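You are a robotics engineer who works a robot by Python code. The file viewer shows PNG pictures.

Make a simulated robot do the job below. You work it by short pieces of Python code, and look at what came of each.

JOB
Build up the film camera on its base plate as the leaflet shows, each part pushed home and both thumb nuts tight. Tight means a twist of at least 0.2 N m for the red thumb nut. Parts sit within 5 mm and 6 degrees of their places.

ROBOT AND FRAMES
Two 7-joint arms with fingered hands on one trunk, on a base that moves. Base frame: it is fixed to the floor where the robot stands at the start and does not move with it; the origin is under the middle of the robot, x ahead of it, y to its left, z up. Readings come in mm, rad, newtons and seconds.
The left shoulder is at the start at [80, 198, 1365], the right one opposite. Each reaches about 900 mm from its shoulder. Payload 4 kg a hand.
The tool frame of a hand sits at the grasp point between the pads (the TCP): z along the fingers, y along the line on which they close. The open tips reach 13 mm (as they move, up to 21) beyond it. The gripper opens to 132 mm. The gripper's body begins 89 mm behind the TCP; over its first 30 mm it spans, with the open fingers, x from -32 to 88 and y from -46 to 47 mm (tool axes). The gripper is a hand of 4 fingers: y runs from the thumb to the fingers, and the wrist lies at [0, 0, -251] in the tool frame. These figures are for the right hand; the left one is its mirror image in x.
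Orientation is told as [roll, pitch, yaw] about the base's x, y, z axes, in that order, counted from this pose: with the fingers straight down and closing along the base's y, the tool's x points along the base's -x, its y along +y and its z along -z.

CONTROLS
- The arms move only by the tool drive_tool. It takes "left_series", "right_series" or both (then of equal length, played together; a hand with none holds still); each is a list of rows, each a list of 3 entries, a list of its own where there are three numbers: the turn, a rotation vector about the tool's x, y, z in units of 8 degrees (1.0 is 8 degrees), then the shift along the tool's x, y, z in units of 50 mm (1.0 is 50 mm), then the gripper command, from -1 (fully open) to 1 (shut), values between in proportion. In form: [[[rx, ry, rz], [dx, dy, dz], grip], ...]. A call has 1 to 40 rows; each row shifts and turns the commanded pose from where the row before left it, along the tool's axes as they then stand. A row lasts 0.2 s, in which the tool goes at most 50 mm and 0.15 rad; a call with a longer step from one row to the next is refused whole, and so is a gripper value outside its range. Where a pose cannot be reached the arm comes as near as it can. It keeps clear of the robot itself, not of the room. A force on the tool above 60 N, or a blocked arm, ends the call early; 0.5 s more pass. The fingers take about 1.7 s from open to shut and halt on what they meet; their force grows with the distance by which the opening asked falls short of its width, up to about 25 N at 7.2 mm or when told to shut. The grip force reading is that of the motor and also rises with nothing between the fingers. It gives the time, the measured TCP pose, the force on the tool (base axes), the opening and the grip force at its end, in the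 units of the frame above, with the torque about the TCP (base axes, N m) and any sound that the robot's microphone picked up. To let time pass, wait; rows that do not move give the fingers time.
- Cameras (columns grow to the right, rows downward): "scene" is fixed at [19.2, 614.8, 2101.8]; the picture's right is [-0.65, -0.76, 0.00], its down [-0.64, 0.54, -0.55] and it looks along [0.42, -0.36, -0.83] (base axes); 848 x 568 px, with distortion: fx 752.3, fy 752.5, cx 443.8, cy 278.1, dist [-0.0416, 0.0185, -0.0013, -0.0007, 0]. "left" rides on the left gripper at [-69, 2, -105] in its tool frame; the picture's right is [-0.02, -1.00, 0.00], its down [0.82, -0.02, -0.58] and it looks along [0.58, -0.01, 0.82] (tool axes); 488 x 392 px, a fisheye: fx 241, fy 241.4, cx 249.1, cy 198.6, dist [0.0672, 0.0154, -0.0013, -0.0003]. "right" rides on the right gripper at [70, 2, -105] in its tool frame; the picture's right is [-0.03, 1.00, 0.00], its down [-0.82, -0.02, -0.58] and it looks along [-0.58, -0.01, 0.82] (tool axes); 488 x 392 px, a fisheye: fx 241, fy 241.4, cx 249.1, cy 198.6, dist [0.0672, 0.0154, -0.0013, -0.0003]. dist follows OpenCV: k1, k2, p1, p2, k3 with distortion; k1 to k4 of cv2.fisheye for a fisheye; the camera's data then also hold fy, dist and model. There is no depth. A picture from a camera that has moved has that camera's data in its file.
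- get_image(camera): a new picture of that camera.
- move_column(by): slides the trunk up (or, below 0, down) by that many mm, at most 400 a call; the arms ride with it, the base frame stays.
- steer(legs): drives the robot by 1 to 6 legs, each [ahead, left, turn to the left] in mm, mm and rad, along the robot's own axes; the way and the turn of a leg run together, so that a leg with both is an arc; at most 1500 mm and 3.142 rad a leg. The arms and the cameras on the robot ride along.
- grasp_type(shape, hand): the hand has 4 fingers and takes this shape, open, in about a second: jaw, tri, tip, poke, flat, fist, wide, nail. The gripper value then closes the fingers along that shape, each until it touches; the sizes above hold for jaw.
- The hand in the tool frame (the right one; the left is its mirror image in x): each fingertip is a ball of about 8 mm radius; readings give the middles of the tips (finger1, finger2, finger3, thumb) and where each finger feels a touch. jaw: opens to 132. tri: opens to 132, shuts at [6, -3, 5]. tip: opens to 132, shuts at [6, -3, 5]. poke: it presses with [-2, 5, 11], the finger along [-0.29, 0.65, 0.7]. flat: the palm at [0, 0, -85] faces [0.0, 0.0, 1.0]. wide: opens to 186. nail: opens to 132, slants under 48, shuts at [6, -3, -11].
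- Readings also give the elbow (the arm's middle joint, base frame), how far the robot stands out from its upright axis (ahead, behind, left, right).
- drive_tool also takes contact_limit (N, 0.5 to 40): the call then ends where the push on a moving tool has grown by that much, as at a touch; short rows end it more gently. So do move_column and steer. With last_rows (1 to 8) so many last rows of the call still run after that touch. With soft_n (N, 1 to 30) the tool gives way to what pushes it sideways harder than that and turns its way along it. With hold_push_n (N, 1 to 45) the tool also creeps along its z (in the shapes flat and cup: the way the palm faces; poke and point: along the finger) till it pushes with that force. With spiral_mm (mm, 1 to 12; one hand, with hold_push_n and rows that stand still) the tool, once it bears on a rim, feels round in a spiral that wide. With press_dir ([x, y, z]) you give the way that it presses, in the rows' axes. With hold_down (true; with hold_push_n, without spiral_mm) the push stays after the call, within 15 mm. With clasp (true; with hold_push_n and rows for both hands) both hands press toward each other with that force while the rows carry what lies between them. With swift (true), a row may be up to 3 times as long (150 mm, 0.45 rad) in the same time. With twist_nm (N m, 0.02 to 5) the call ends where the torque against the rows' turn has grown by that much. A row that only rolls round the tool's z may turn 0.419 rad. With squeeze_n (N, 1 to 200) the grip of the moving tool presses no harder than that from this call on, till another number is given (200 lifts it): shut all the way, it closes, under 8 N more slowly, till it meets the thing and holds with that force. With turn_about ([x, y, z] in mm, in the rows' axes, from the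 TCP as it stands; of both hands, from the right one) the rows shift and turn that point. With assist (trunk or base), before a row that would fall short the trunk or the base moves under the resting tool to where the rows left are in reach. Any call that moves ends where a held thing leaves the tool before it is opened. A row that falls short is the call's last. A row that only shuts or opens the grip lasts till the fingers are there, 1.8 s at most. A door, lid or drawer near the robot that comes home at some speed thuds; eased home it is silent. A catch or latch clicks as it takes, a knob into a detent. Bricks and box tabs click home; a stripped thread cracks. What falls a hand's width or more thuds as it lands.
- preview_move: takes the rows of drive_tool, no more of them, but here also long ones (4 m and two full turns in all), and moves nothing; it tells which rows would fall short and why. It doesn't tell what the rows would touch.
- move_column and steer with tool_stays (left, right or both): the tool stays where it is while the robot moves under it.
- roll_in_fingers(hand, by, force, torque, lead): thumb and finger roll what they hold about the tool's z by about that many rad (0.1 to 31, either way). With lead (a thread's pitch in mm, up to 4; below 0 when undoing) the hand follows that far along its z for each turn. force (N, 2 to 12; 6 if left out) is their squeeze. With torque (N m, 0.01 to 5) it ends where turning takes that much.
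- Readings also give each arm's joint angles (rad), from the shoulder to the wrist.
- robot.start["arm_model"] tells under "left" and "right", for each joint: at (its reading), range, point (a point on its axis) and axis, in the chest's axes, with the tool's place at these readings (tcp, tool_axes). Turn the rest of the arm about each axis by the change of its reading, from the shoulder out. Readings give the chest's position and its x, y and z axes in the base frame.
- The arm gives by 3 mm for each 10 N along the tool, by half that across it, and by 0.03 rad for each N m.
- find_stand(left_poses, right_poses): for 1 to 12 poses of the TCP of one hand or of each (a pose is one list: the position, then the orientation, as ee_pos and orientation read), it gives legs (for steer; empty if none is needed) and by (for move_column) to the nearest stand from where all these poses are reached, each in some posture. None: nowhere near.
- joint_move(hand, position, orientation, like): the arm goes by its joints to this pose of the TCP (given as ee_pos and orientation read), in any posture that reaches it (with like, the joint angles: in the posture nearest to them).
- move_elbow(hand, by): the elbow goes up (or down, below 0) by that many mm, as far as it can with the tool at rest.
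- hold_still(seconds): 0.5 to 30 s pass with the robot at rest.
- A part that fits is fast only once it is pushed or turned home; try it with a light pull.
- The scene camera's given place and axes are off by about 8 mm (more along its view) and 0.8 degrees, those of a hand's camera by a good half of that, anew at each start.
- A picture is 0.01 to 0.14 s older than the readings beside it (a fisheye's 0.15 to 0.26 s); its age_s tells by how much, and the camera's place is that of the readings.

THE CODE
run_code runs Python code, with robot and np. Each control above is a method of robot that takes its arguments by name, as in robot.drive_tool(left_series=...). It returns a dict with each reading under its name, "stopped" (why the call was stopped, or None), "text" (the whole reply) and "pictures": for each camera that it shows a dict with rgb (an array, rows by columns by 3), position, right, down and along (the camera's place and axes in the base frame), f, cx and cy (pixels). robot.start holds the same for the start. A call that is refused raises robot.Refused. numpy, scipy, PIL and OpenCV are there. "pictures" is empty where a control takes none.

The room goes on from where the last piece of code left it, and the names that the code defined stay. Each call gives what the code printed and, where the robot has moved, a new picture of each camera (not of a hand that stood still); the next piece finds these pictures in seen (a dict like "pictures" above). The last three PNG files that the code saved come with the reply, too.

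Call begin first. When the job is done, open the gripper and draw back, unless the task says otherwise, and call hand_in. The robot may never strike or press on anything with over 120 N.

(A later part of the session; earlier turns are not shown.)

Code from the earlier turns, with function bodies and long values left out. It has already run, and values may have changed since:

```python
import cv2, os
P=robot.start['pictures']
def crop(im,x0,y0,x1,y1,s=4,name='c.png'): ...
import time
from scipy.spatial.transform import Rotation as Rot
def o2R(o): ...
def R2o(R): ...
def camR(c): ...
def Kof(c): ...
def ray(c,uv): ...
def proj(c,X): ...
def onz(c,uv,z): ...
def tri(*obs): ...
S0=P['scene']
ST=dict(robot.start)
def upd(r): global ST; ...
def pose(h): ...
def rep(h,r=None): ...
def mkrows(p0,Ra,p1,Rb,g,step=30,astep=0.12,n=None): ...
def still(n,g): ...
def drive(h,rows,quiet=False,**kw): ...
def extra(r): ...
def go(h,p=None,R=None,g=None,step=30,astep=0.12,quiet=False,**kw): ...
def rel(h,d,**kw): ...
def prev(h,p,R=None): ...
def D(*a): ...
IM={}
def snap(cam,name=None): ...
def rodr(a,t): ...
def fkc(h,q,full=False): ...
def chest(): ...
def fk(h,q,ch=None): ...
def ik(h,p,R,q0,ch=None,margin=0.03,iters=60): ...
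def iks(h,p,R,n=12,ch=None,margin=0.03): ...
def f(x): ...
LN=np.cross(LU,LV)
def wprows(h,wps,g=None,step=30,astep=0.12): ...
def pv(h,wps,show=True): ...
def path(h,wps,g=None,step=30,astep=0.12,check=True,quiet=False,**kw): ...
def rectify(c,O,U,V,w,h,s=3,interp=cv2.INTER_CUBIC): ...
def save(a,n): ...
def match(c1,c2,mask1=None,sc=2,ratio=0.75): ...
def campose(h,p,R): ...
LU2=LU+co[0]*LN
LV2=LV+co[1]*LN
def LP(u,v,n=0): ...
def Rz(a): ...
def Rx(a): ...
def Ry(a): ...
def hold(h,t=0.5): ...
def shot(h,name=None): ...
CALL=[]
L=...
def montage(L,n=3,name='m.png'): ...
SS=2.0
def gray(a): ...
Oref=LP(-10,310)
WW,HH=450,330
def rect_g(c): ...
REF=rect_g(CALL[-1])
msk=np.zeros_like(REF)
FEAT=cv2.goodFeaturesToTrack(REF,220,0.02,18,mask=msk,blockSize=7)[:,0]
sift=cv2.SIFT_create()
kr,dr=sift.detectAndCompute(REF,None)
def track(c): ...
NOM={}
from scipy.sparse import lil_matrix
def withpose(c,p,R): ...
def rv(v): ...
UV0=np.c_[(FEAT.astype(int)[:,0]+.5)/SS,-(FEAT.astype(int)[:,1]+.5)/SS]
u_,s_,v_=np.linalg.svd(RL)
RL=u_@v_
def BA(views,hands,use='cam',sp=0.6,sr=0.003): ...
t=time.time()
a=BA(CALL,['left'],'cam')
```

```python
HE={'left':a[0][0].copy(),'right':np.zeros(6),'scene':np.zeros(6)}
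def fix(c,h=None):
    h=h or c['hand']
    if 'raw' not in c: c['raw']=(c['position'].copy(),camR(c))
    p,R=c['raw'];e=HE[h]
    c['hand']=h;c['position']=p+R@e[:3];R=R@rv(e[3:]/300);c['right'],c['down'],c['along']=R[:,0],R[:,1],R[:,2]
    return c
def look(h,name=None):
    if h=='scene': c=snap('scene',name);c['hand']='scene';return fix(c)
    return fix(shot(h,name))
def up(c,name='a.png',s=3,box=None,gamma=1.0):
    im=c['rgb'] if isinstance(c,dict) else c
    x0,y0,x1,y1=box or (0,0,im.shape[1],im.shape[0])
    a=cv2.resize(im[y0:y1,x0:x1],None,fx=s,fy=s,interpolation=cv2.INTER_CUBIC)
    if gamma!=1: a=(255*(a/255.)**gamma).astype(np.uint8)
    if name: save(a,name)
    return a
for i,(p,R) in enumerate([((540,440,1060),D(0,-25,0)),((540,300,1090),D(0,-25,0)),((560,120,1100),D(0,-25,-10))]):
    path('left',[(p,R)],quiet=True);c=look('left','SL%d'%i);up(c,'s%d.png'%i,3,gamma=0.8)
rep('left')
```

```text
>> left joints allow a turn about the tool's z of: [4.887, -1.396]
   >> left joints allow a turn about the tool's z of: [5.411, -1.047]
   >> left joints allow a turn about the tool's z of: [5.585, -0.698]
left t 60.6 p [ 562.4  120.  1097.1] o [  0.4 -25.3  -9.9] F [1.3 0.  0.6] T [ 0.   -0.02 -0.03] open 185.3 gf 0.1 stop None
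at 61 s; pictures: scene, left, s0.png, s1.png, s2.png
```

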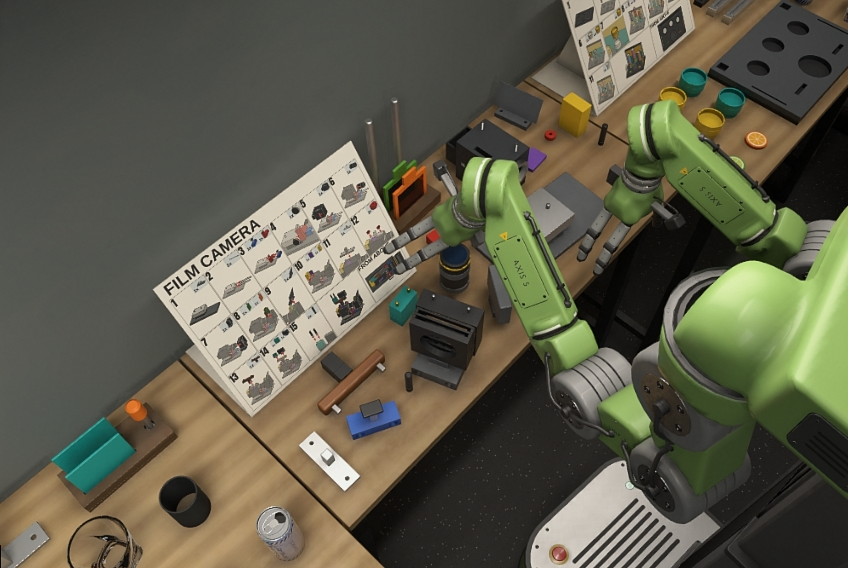

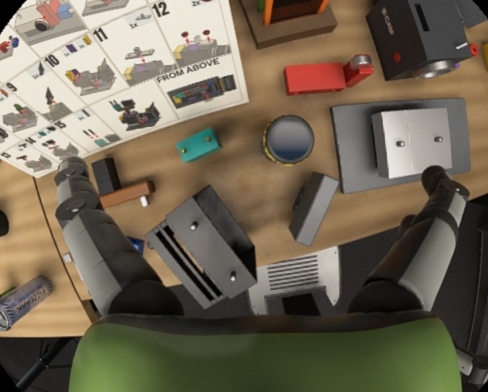

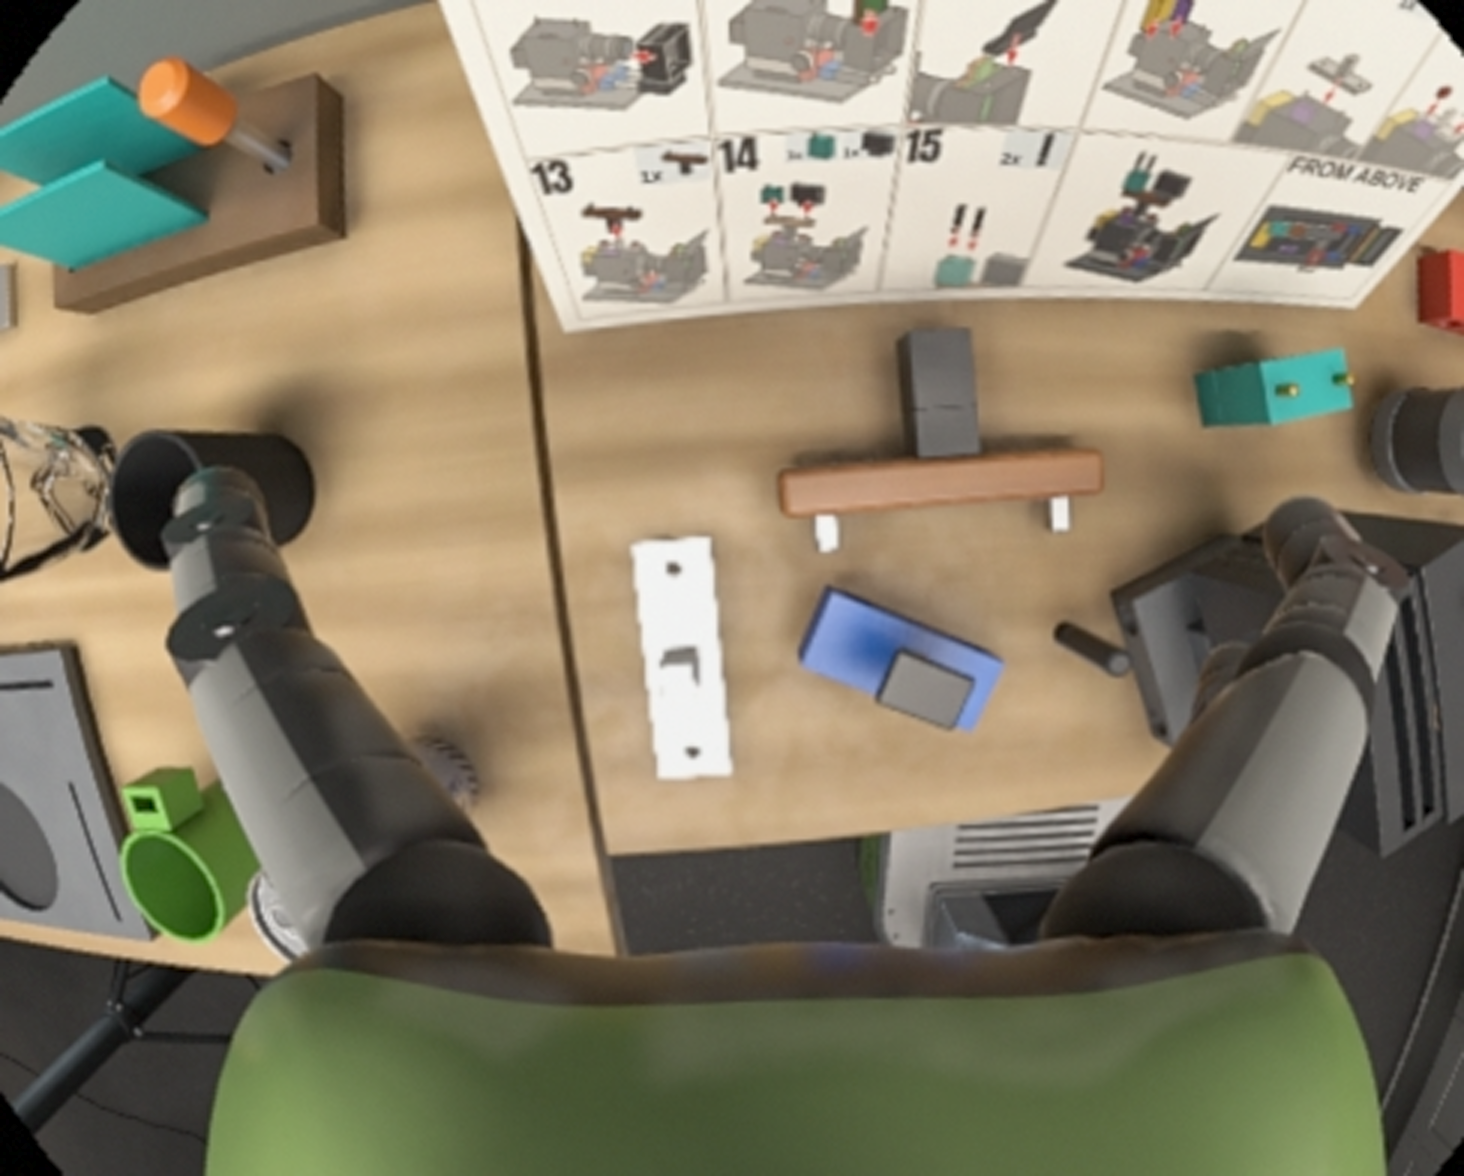

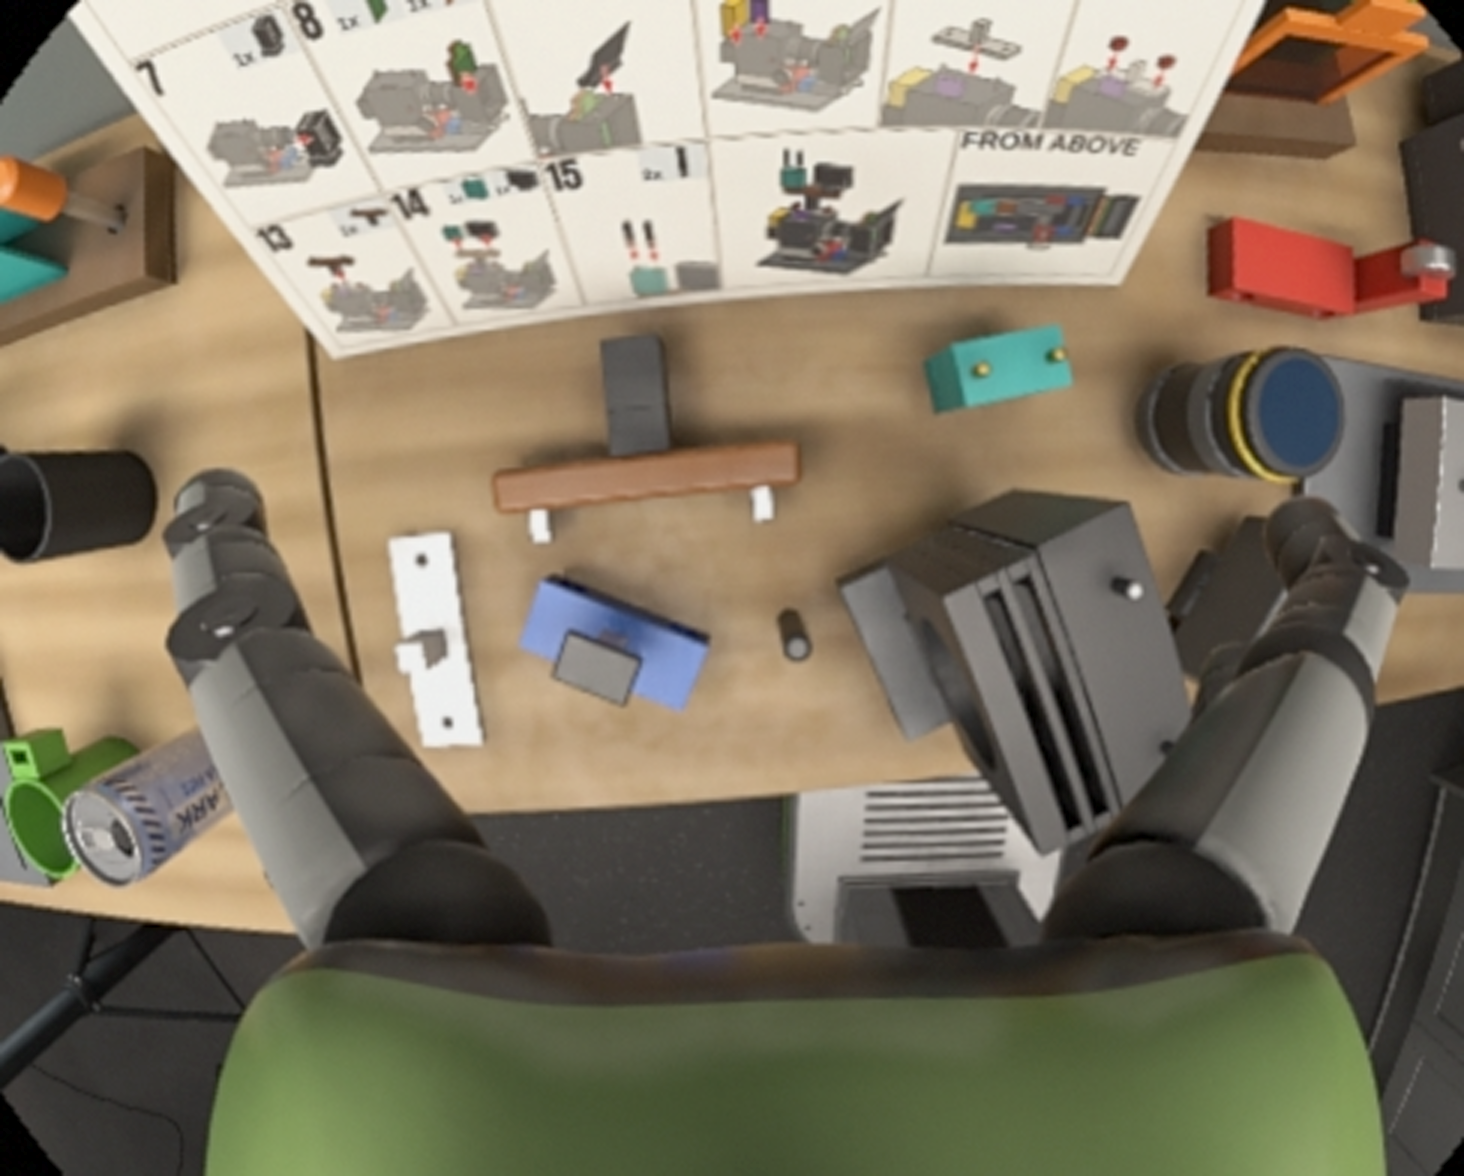

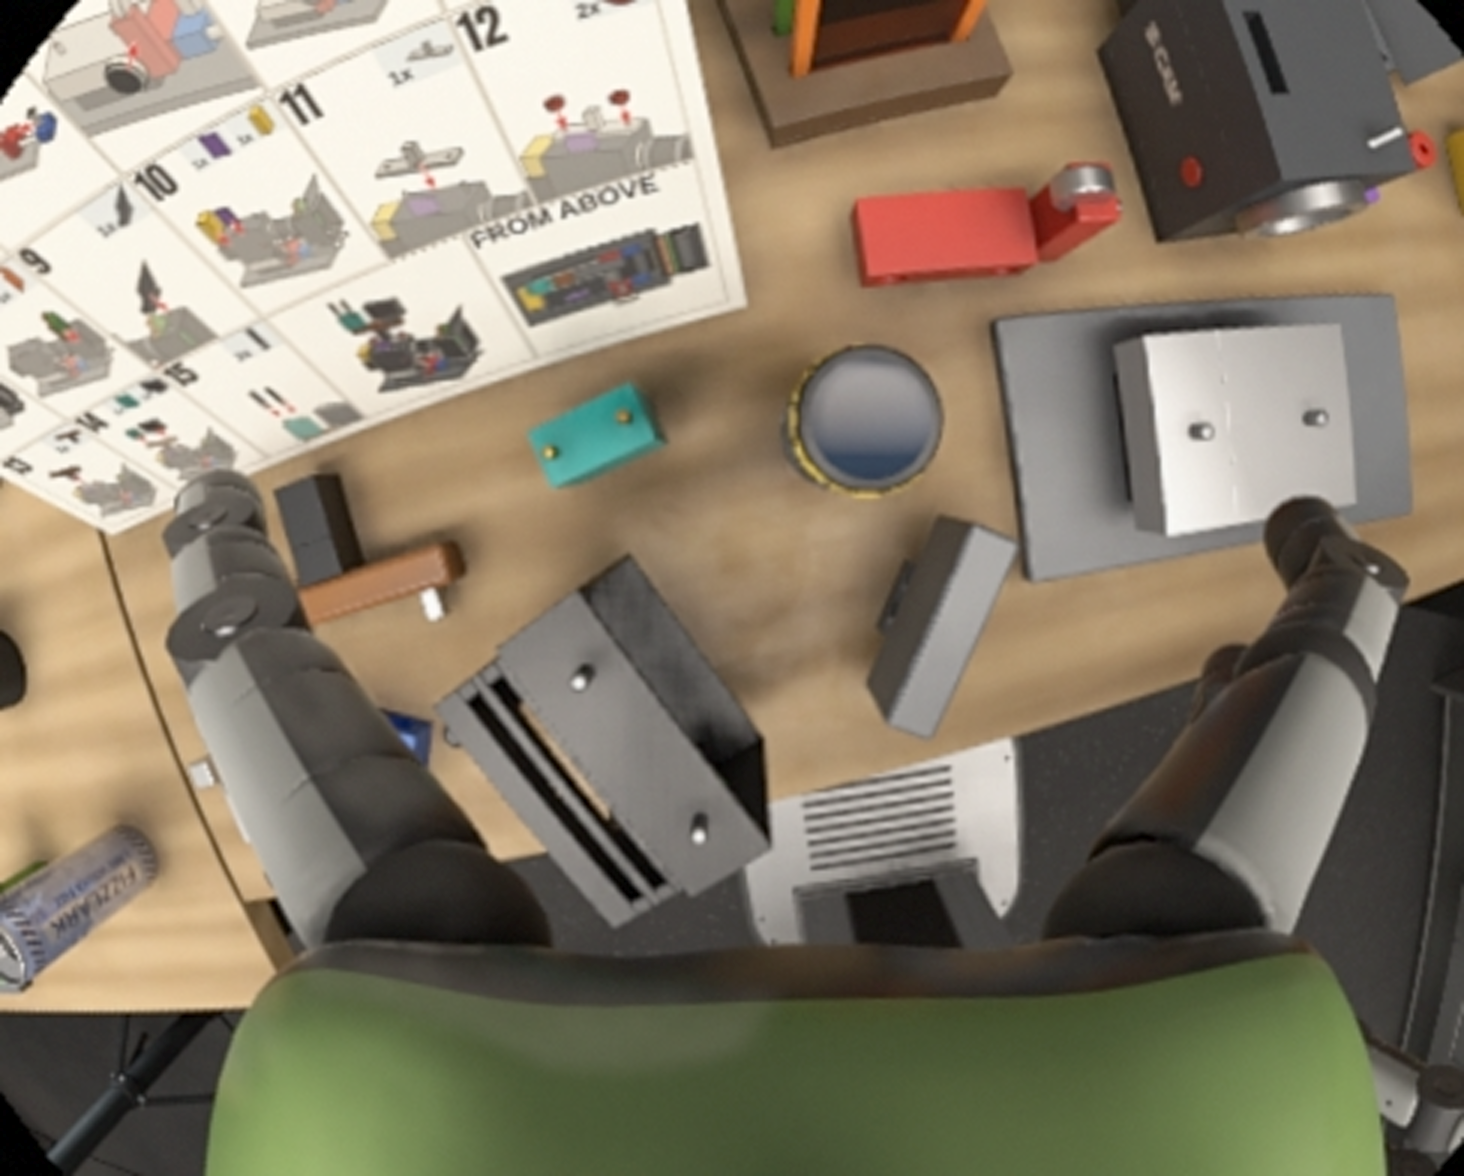

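```python
def u3(x,y,s=3,box=(0,0)): return ((x+.5)/s-.5+box[0],(y+.5)/s-.5+box[1])
print('matte pin',tri((IM['SL1'],u3(1131,590)),(IM['SL2'],u3(580,683))))
print('antenna',tri((IM['SL1'],u3(796,647)),(IM['SL0'],u3(1117,663))))
print('leaflet BR',tri((IM['SL1'],u3(1120,284)),(IM['SL2'],u3(746,306)),(IM['SL0'],u3(1357,308))))
print('leaflet BL',tri((IM['SL1'],u3(335,358)),(IM['SL0'],u3(566,332))))
path('left',[((540,330,1110),D(0,-25,0)),((430,560,1110),D(0,-25,25))])
r=upd(robot.grasp_type(shape='wide',hand='right'))
pv('right',[((400,-101,1084),D(0,-6,0)),((560,-60,1130),D(0,-45,15)),((600,0,1140),D(0,-55,20)@Rz(-90)),((620,200,1130),D(0,-60,25)@Rz(-180))])
```

```text
matte pin (array([ 525.09,  182.91, 1017.86]), [[-0.0, -0.2], [0.0, 0.2]])
antenna (array([480.62, 281.32, 919.03]), [[-0.0, 0.1], [0.0, -0.1]])
leaflet BR (array([663.64, 109.95, 868.7 ]), [[0.4, 0.0], [-0.1, 0.2], [-0.3, -0.2]])
leaflet BL (array([617.17, 523.64, 868.09]), [[0.0, 0.1], [-0.0, -0.2]])
left t 64.5 p [ 432.5  564.1 1109.2] o [ -0.3 -24.8  24.7] F [-0.3  0.1 -0.7] T [ 0.02 -0.02  0.02] open 185.3 gf 0.1 stop None
   >> left joints allow a turn about the tool's z of: [5.236, -1.222]
preview 31 ['every row is in reach']
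at 65 s; pictures: scene, right, left
```

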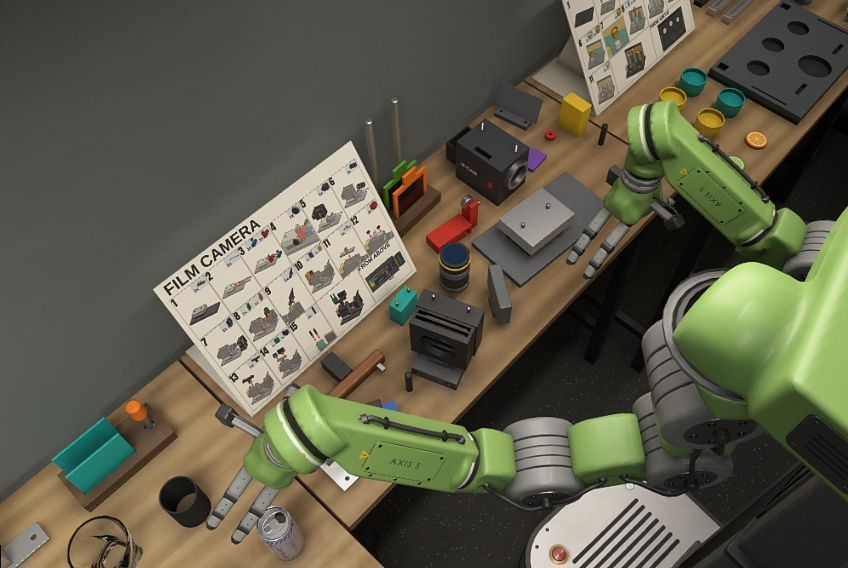

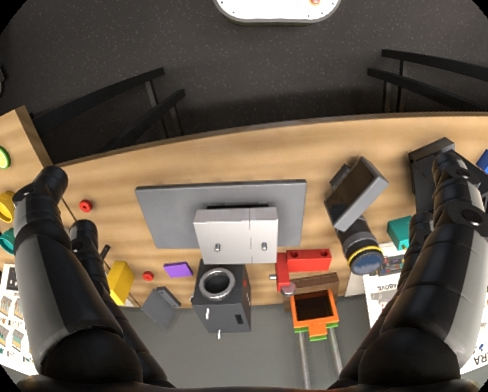

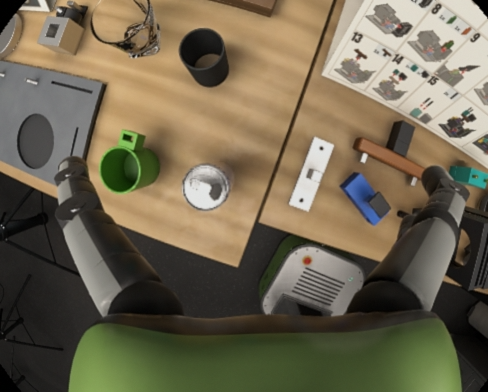

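```python
path('right',[((400,-101,1084),D(0,-6,0)),((560,-60,1130),D(0,-45,15)),((600,0,1140),D(0,-55,20)@Rz(-90)),((620,200,1130),D(0,-60,25)@Rz(-180))])
CALR=[shot('right')]
L=[((660,260,1130),D(0,-60,25)@Rz(-150)),((640,300,1150),D(0,-60,30)@Rz(-100)),((650,280,1160),D(0,-55,30)@Rz(-50)),((660,280,1140),D(0,-45,20)@Rz(0)),((650,240,1150),D(0,-50,35)@Rz(45)),((650,280,1150),D(0,-50,10)@Rz(-30)),((650,280,1150),D(0,-60,20)@Rz(-120)),((690,300,1110),D(0,-75,20)@Rz(-180)),((660,260,1100),D(0,-65,50)@Rz(-185)),((680,260,1100),D(0,-55,0)@Rz(-180))]
for p,R in L:
    if not pv('right',[(p,R)],False): continue
    r=go('right',p,R,quiet=True,astep=0.14)
    CALR.append(shot('right')); print(np.array(p),ST['right_ee_pos'],np.degrees(Rot.from_matrix(R.T@pose('right')[1]).as_rotvec()),ST['stopped'])
montage(CALR,4)
```

```text
right t 73.1 p [ 618.4  200.2 1131. ] o [  -0.3   60.3 -155.3] F [-0.6 -0.2  0.3] T [ 0.02 -0.02  0.04] open 186.2 gf 0.1 stop None
   >> right joints allow a turn about the tool's z of: [4.538, -1.571]
   >> right joints allow a turn about the tool's z of: [3.84, -2.269]
[ 660  260 1130] [659.9, 262.3, 1130.1] [-0.08  0.04 -0.39] None
   >> right joints allow a turn about the tool's z of: [3.142, -2.967]
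[ 640  300 1150] [641.7, 298.7, 1151.0] [0.06 0.03 0.21] None
   >> right joints allow a turn about the tool's z of: [2.443, -3.665]
[ 650  280 1160] [648.9, 277.6, 1160.7] [-0.28 -0.06 -0.02] None
   >> right joints allow a turn about the tool's z of: [1.396, -4.712]
[ 660  280 1140] [659.7, 281.0, 1138.5] [-0.01 -0.21  0.04] None
   >> right joints allow a turn about the tool's z of: [0.873, -5.061]
[ 650  240 1150] [649.6, 238.7, 1151.0] [ 0.24 -0.   -0.23] None
   >> right joints allow a turn about the tool's z of: [1.571, -4.538]
[ 650  280 1150] [651.4, 281.3, 1151.7] [-0.09 -0.05  0.1 ] None
   >> right joints allow a turn about the tool's z of: [3.316, -2.967]
[ 650  280 1150] [650.7, 280.7, 1148.7] [0.29 0.06 0.37] None
   >> right joints allow a turn about the tool's z of: [3.665, -2.793]
[ 690  300 1110] [689.7, 298.9, 1108.6] [-0.08 -0.4  -0.39] None
preview 5 ['right hand would fall short: row 4, 5 (row 4: joint 4, 5 at its end (1 is at the shoulder); short by 11.0 mm and 0.14 rad; another posture of the arm reaches the last pose; with assist the robot looks for a place from which the rows are in reach)']
   >> right joints allow a turn about the tool's z of: [3.84, -2.269]
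[ 680  260 1100] [679.8, 261.6, 1101.6] [0.18 0.06 0.12] None
at 96 s; pictures: scene, right, m.png
```

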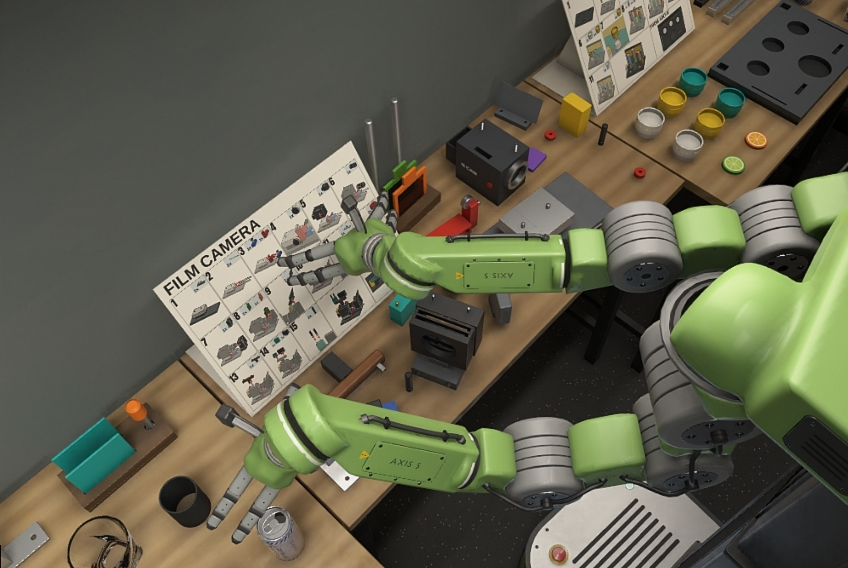

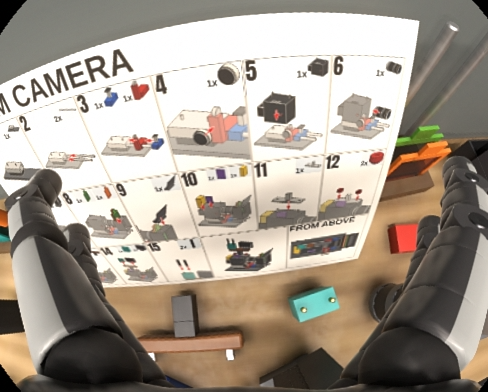

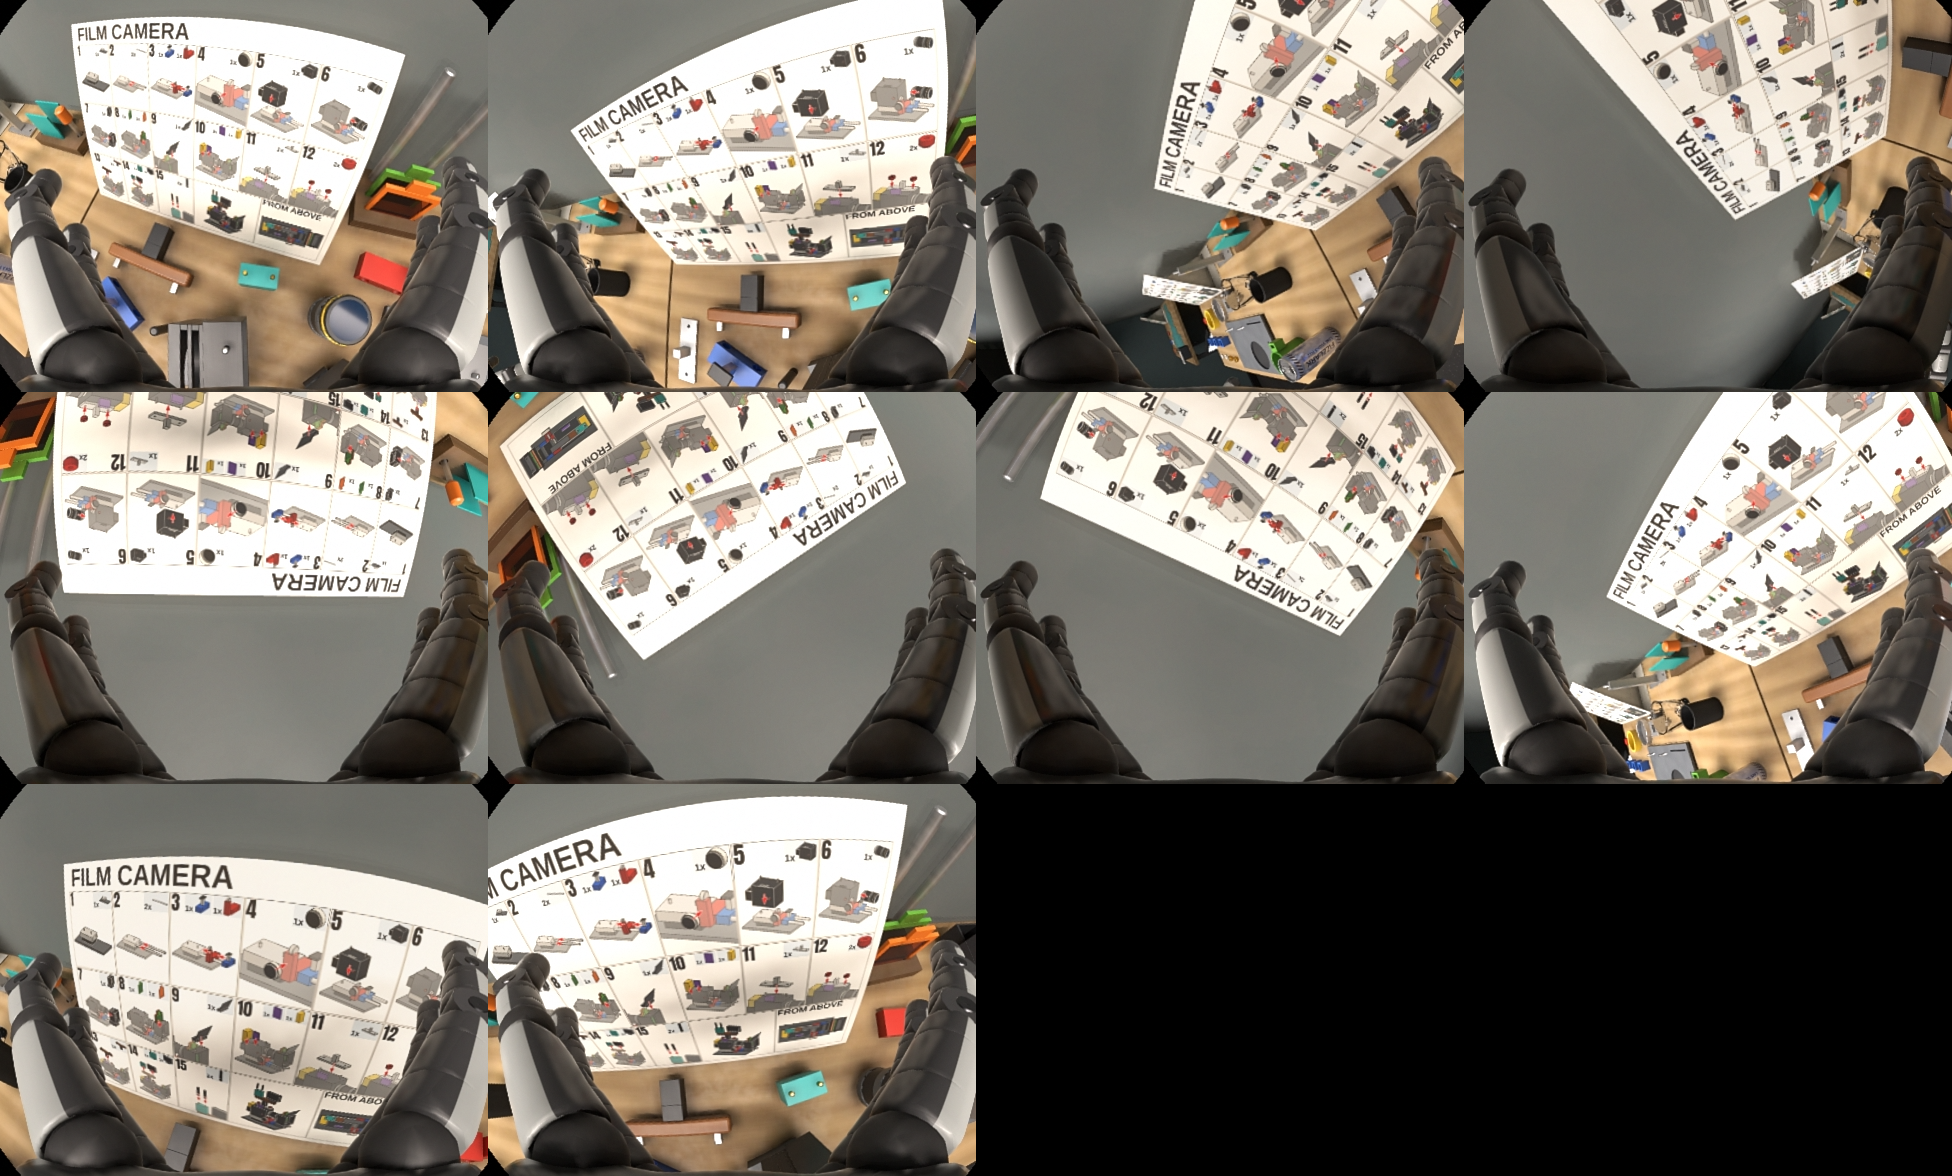

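```python
SCc=dict(S0);SCc['hand']='scene'
for c in CALR+[SCc]: c['tr']=track(c)
print([len(c['tr']) for c in CALR],len(SCc['tr']))
b=BA(CALR,['right'],'cam')
a2=BA(CALL+CALR+[SCc],['left','right','scene'],'cam',sp=0.5,sr=0.002)
print(a2[1])
```

```text
[215, 214, 184, 167, 175, 163, 179, 207, 206, 179] 211
rms px 0.08850758828073613 plane [ 2.79 -2.25 15.46]
he mm [[ 0.35 -0.36  6.79]] deg [[-0.17 -0.53  0.34]] sd [0.27 0.6  1.11 0.31 0.7  1.14]
view noise [0.37 0.45 0.55] [0.06 0.07 0.08]
rms px 0.09587216120257672 plane [ 2.07 -1.66 14.52]
he mm [[ -3.43   2.98 -11.77]
 [  0.19  -1.06   7.64]
 [  9.94   0.55   0.75]] deg [[ 0.08 -0.31  0.16]
 [-0.21 -0.44  0.18]
 [-0.5   0.49  0.66]] sd [0.17 0.32 0.64 0.21 0.26 0.42 0.19 0.35 0.65 0.21 0.3  0.41 1.74 1.73 2.67 0.72 0.69 0.69]
view noise [0.34 0.44 0.48] [0.05 0.06 0.08]
[[-0.22  0.85 -0.11 -0.29 -0.03  0.46]
 [-0.15 -0.43 -0.54 -0.04  0.09  0.2 ]
 [-0.05 -0.19  0.15  0.31  0.3  -0.09]
 [-0.18 -0.21  0.77  0.3   0.34 -0.74]
 [ 0.29  0.84 -0.08 -0.36  0.01 -0.6 ]
 [ 0.6  -0.27  0.15 -0.04 -0.26  0.46]
 [ 0.04 -0.61  0.21  0.14  0.08 -0.17]
 [ 0.33  0.38 -0.22 -0.   -0.4   0.07]
 [-0.01  0.01 -0.3  -0.21  0.13 -0.21]
 [-0.36 -0.55  0.59  0.11 -0.55 -0.64]
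 [-0.35  0.15 -0.24 -0.25  0.19  0.19]
 [ 0.58 -0.1  -0.21 -0.14 -0.77 -0.27]
 [ 0.59 -0.37  0.89 -0.02 -0.19  0.36]
 [ 0.06 -0.09  0.86  0.15  0.18  0.48]
 [ 0.11 -0.56  0.72  0.44  0.12  0.42]
 [ 0.09  0.19 -0.29 -0.28  0.29 -0.35]
 [ 0.02  0.42 -0.49 -0.37  0.61 -0.07]
 [ 0.14  0.65 -0.23  0.02 -0.1   0.08]
 [-0.19 -0.28 -0.46 -0.35  0.52  0.74]
 [-0.61  0.54 -0.89  0.39 -0.25  0.02]
 [-0.71 -0.45 -0.33  0.32 -0.07 -0.55]
 [-0.03 -0.03 -0.    0.03  0.05 -0.1 ]]
at 96 s; pictures: none, as the robot has not moved
```

```python
HE={'left':a2[0][0].copy(),'right':a2[0][1].copy(),'scene':a2[0][2].copy()}
LEAFX=a2[2]
for k in('SL0','SL1','SL2'): fix(IM[k])
def DR(pit,yaw=0,roll=0): return D(roll,pit,yaw)@Rz(180)
path('right',[((620,150,1130),DR(-45,10))],quiet=True)
for i,(p,R) in enumerate([((620,-30,1110),DR(-35,10)),((620,-190,1100),DR(-35,0)),((620,-340,1080),DR(-30,0))]):
    path('right',[(p,R)],quiet=True);c=look('right','SR%d'%i);up(c,'s%d.png'%i,3,gamma=0.9)
rep('right')
```

```text
>> right joints allow a turn about the tool's z of: [4.538, -1.745]
   >> right joints allow a turn about the tool's z of: [5.061, -1.047]
   >> right joints allow a turn about the tool's z of: [5.236, -0.873]
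   >> right joints allow a turn about the tool's z of: [5.411, -0.524]
right t 103.7 p [ 620.4 -339.7 1080.5] o [   0.    30.1 -180. ] F [ 0.6 -0.1  0.1] T [ 0.02 -0.01  0.02] open 186.2 gf 0.1 stop None
at 104 s; pictures: scene, right, s0.png, s1.png, s2.png
```

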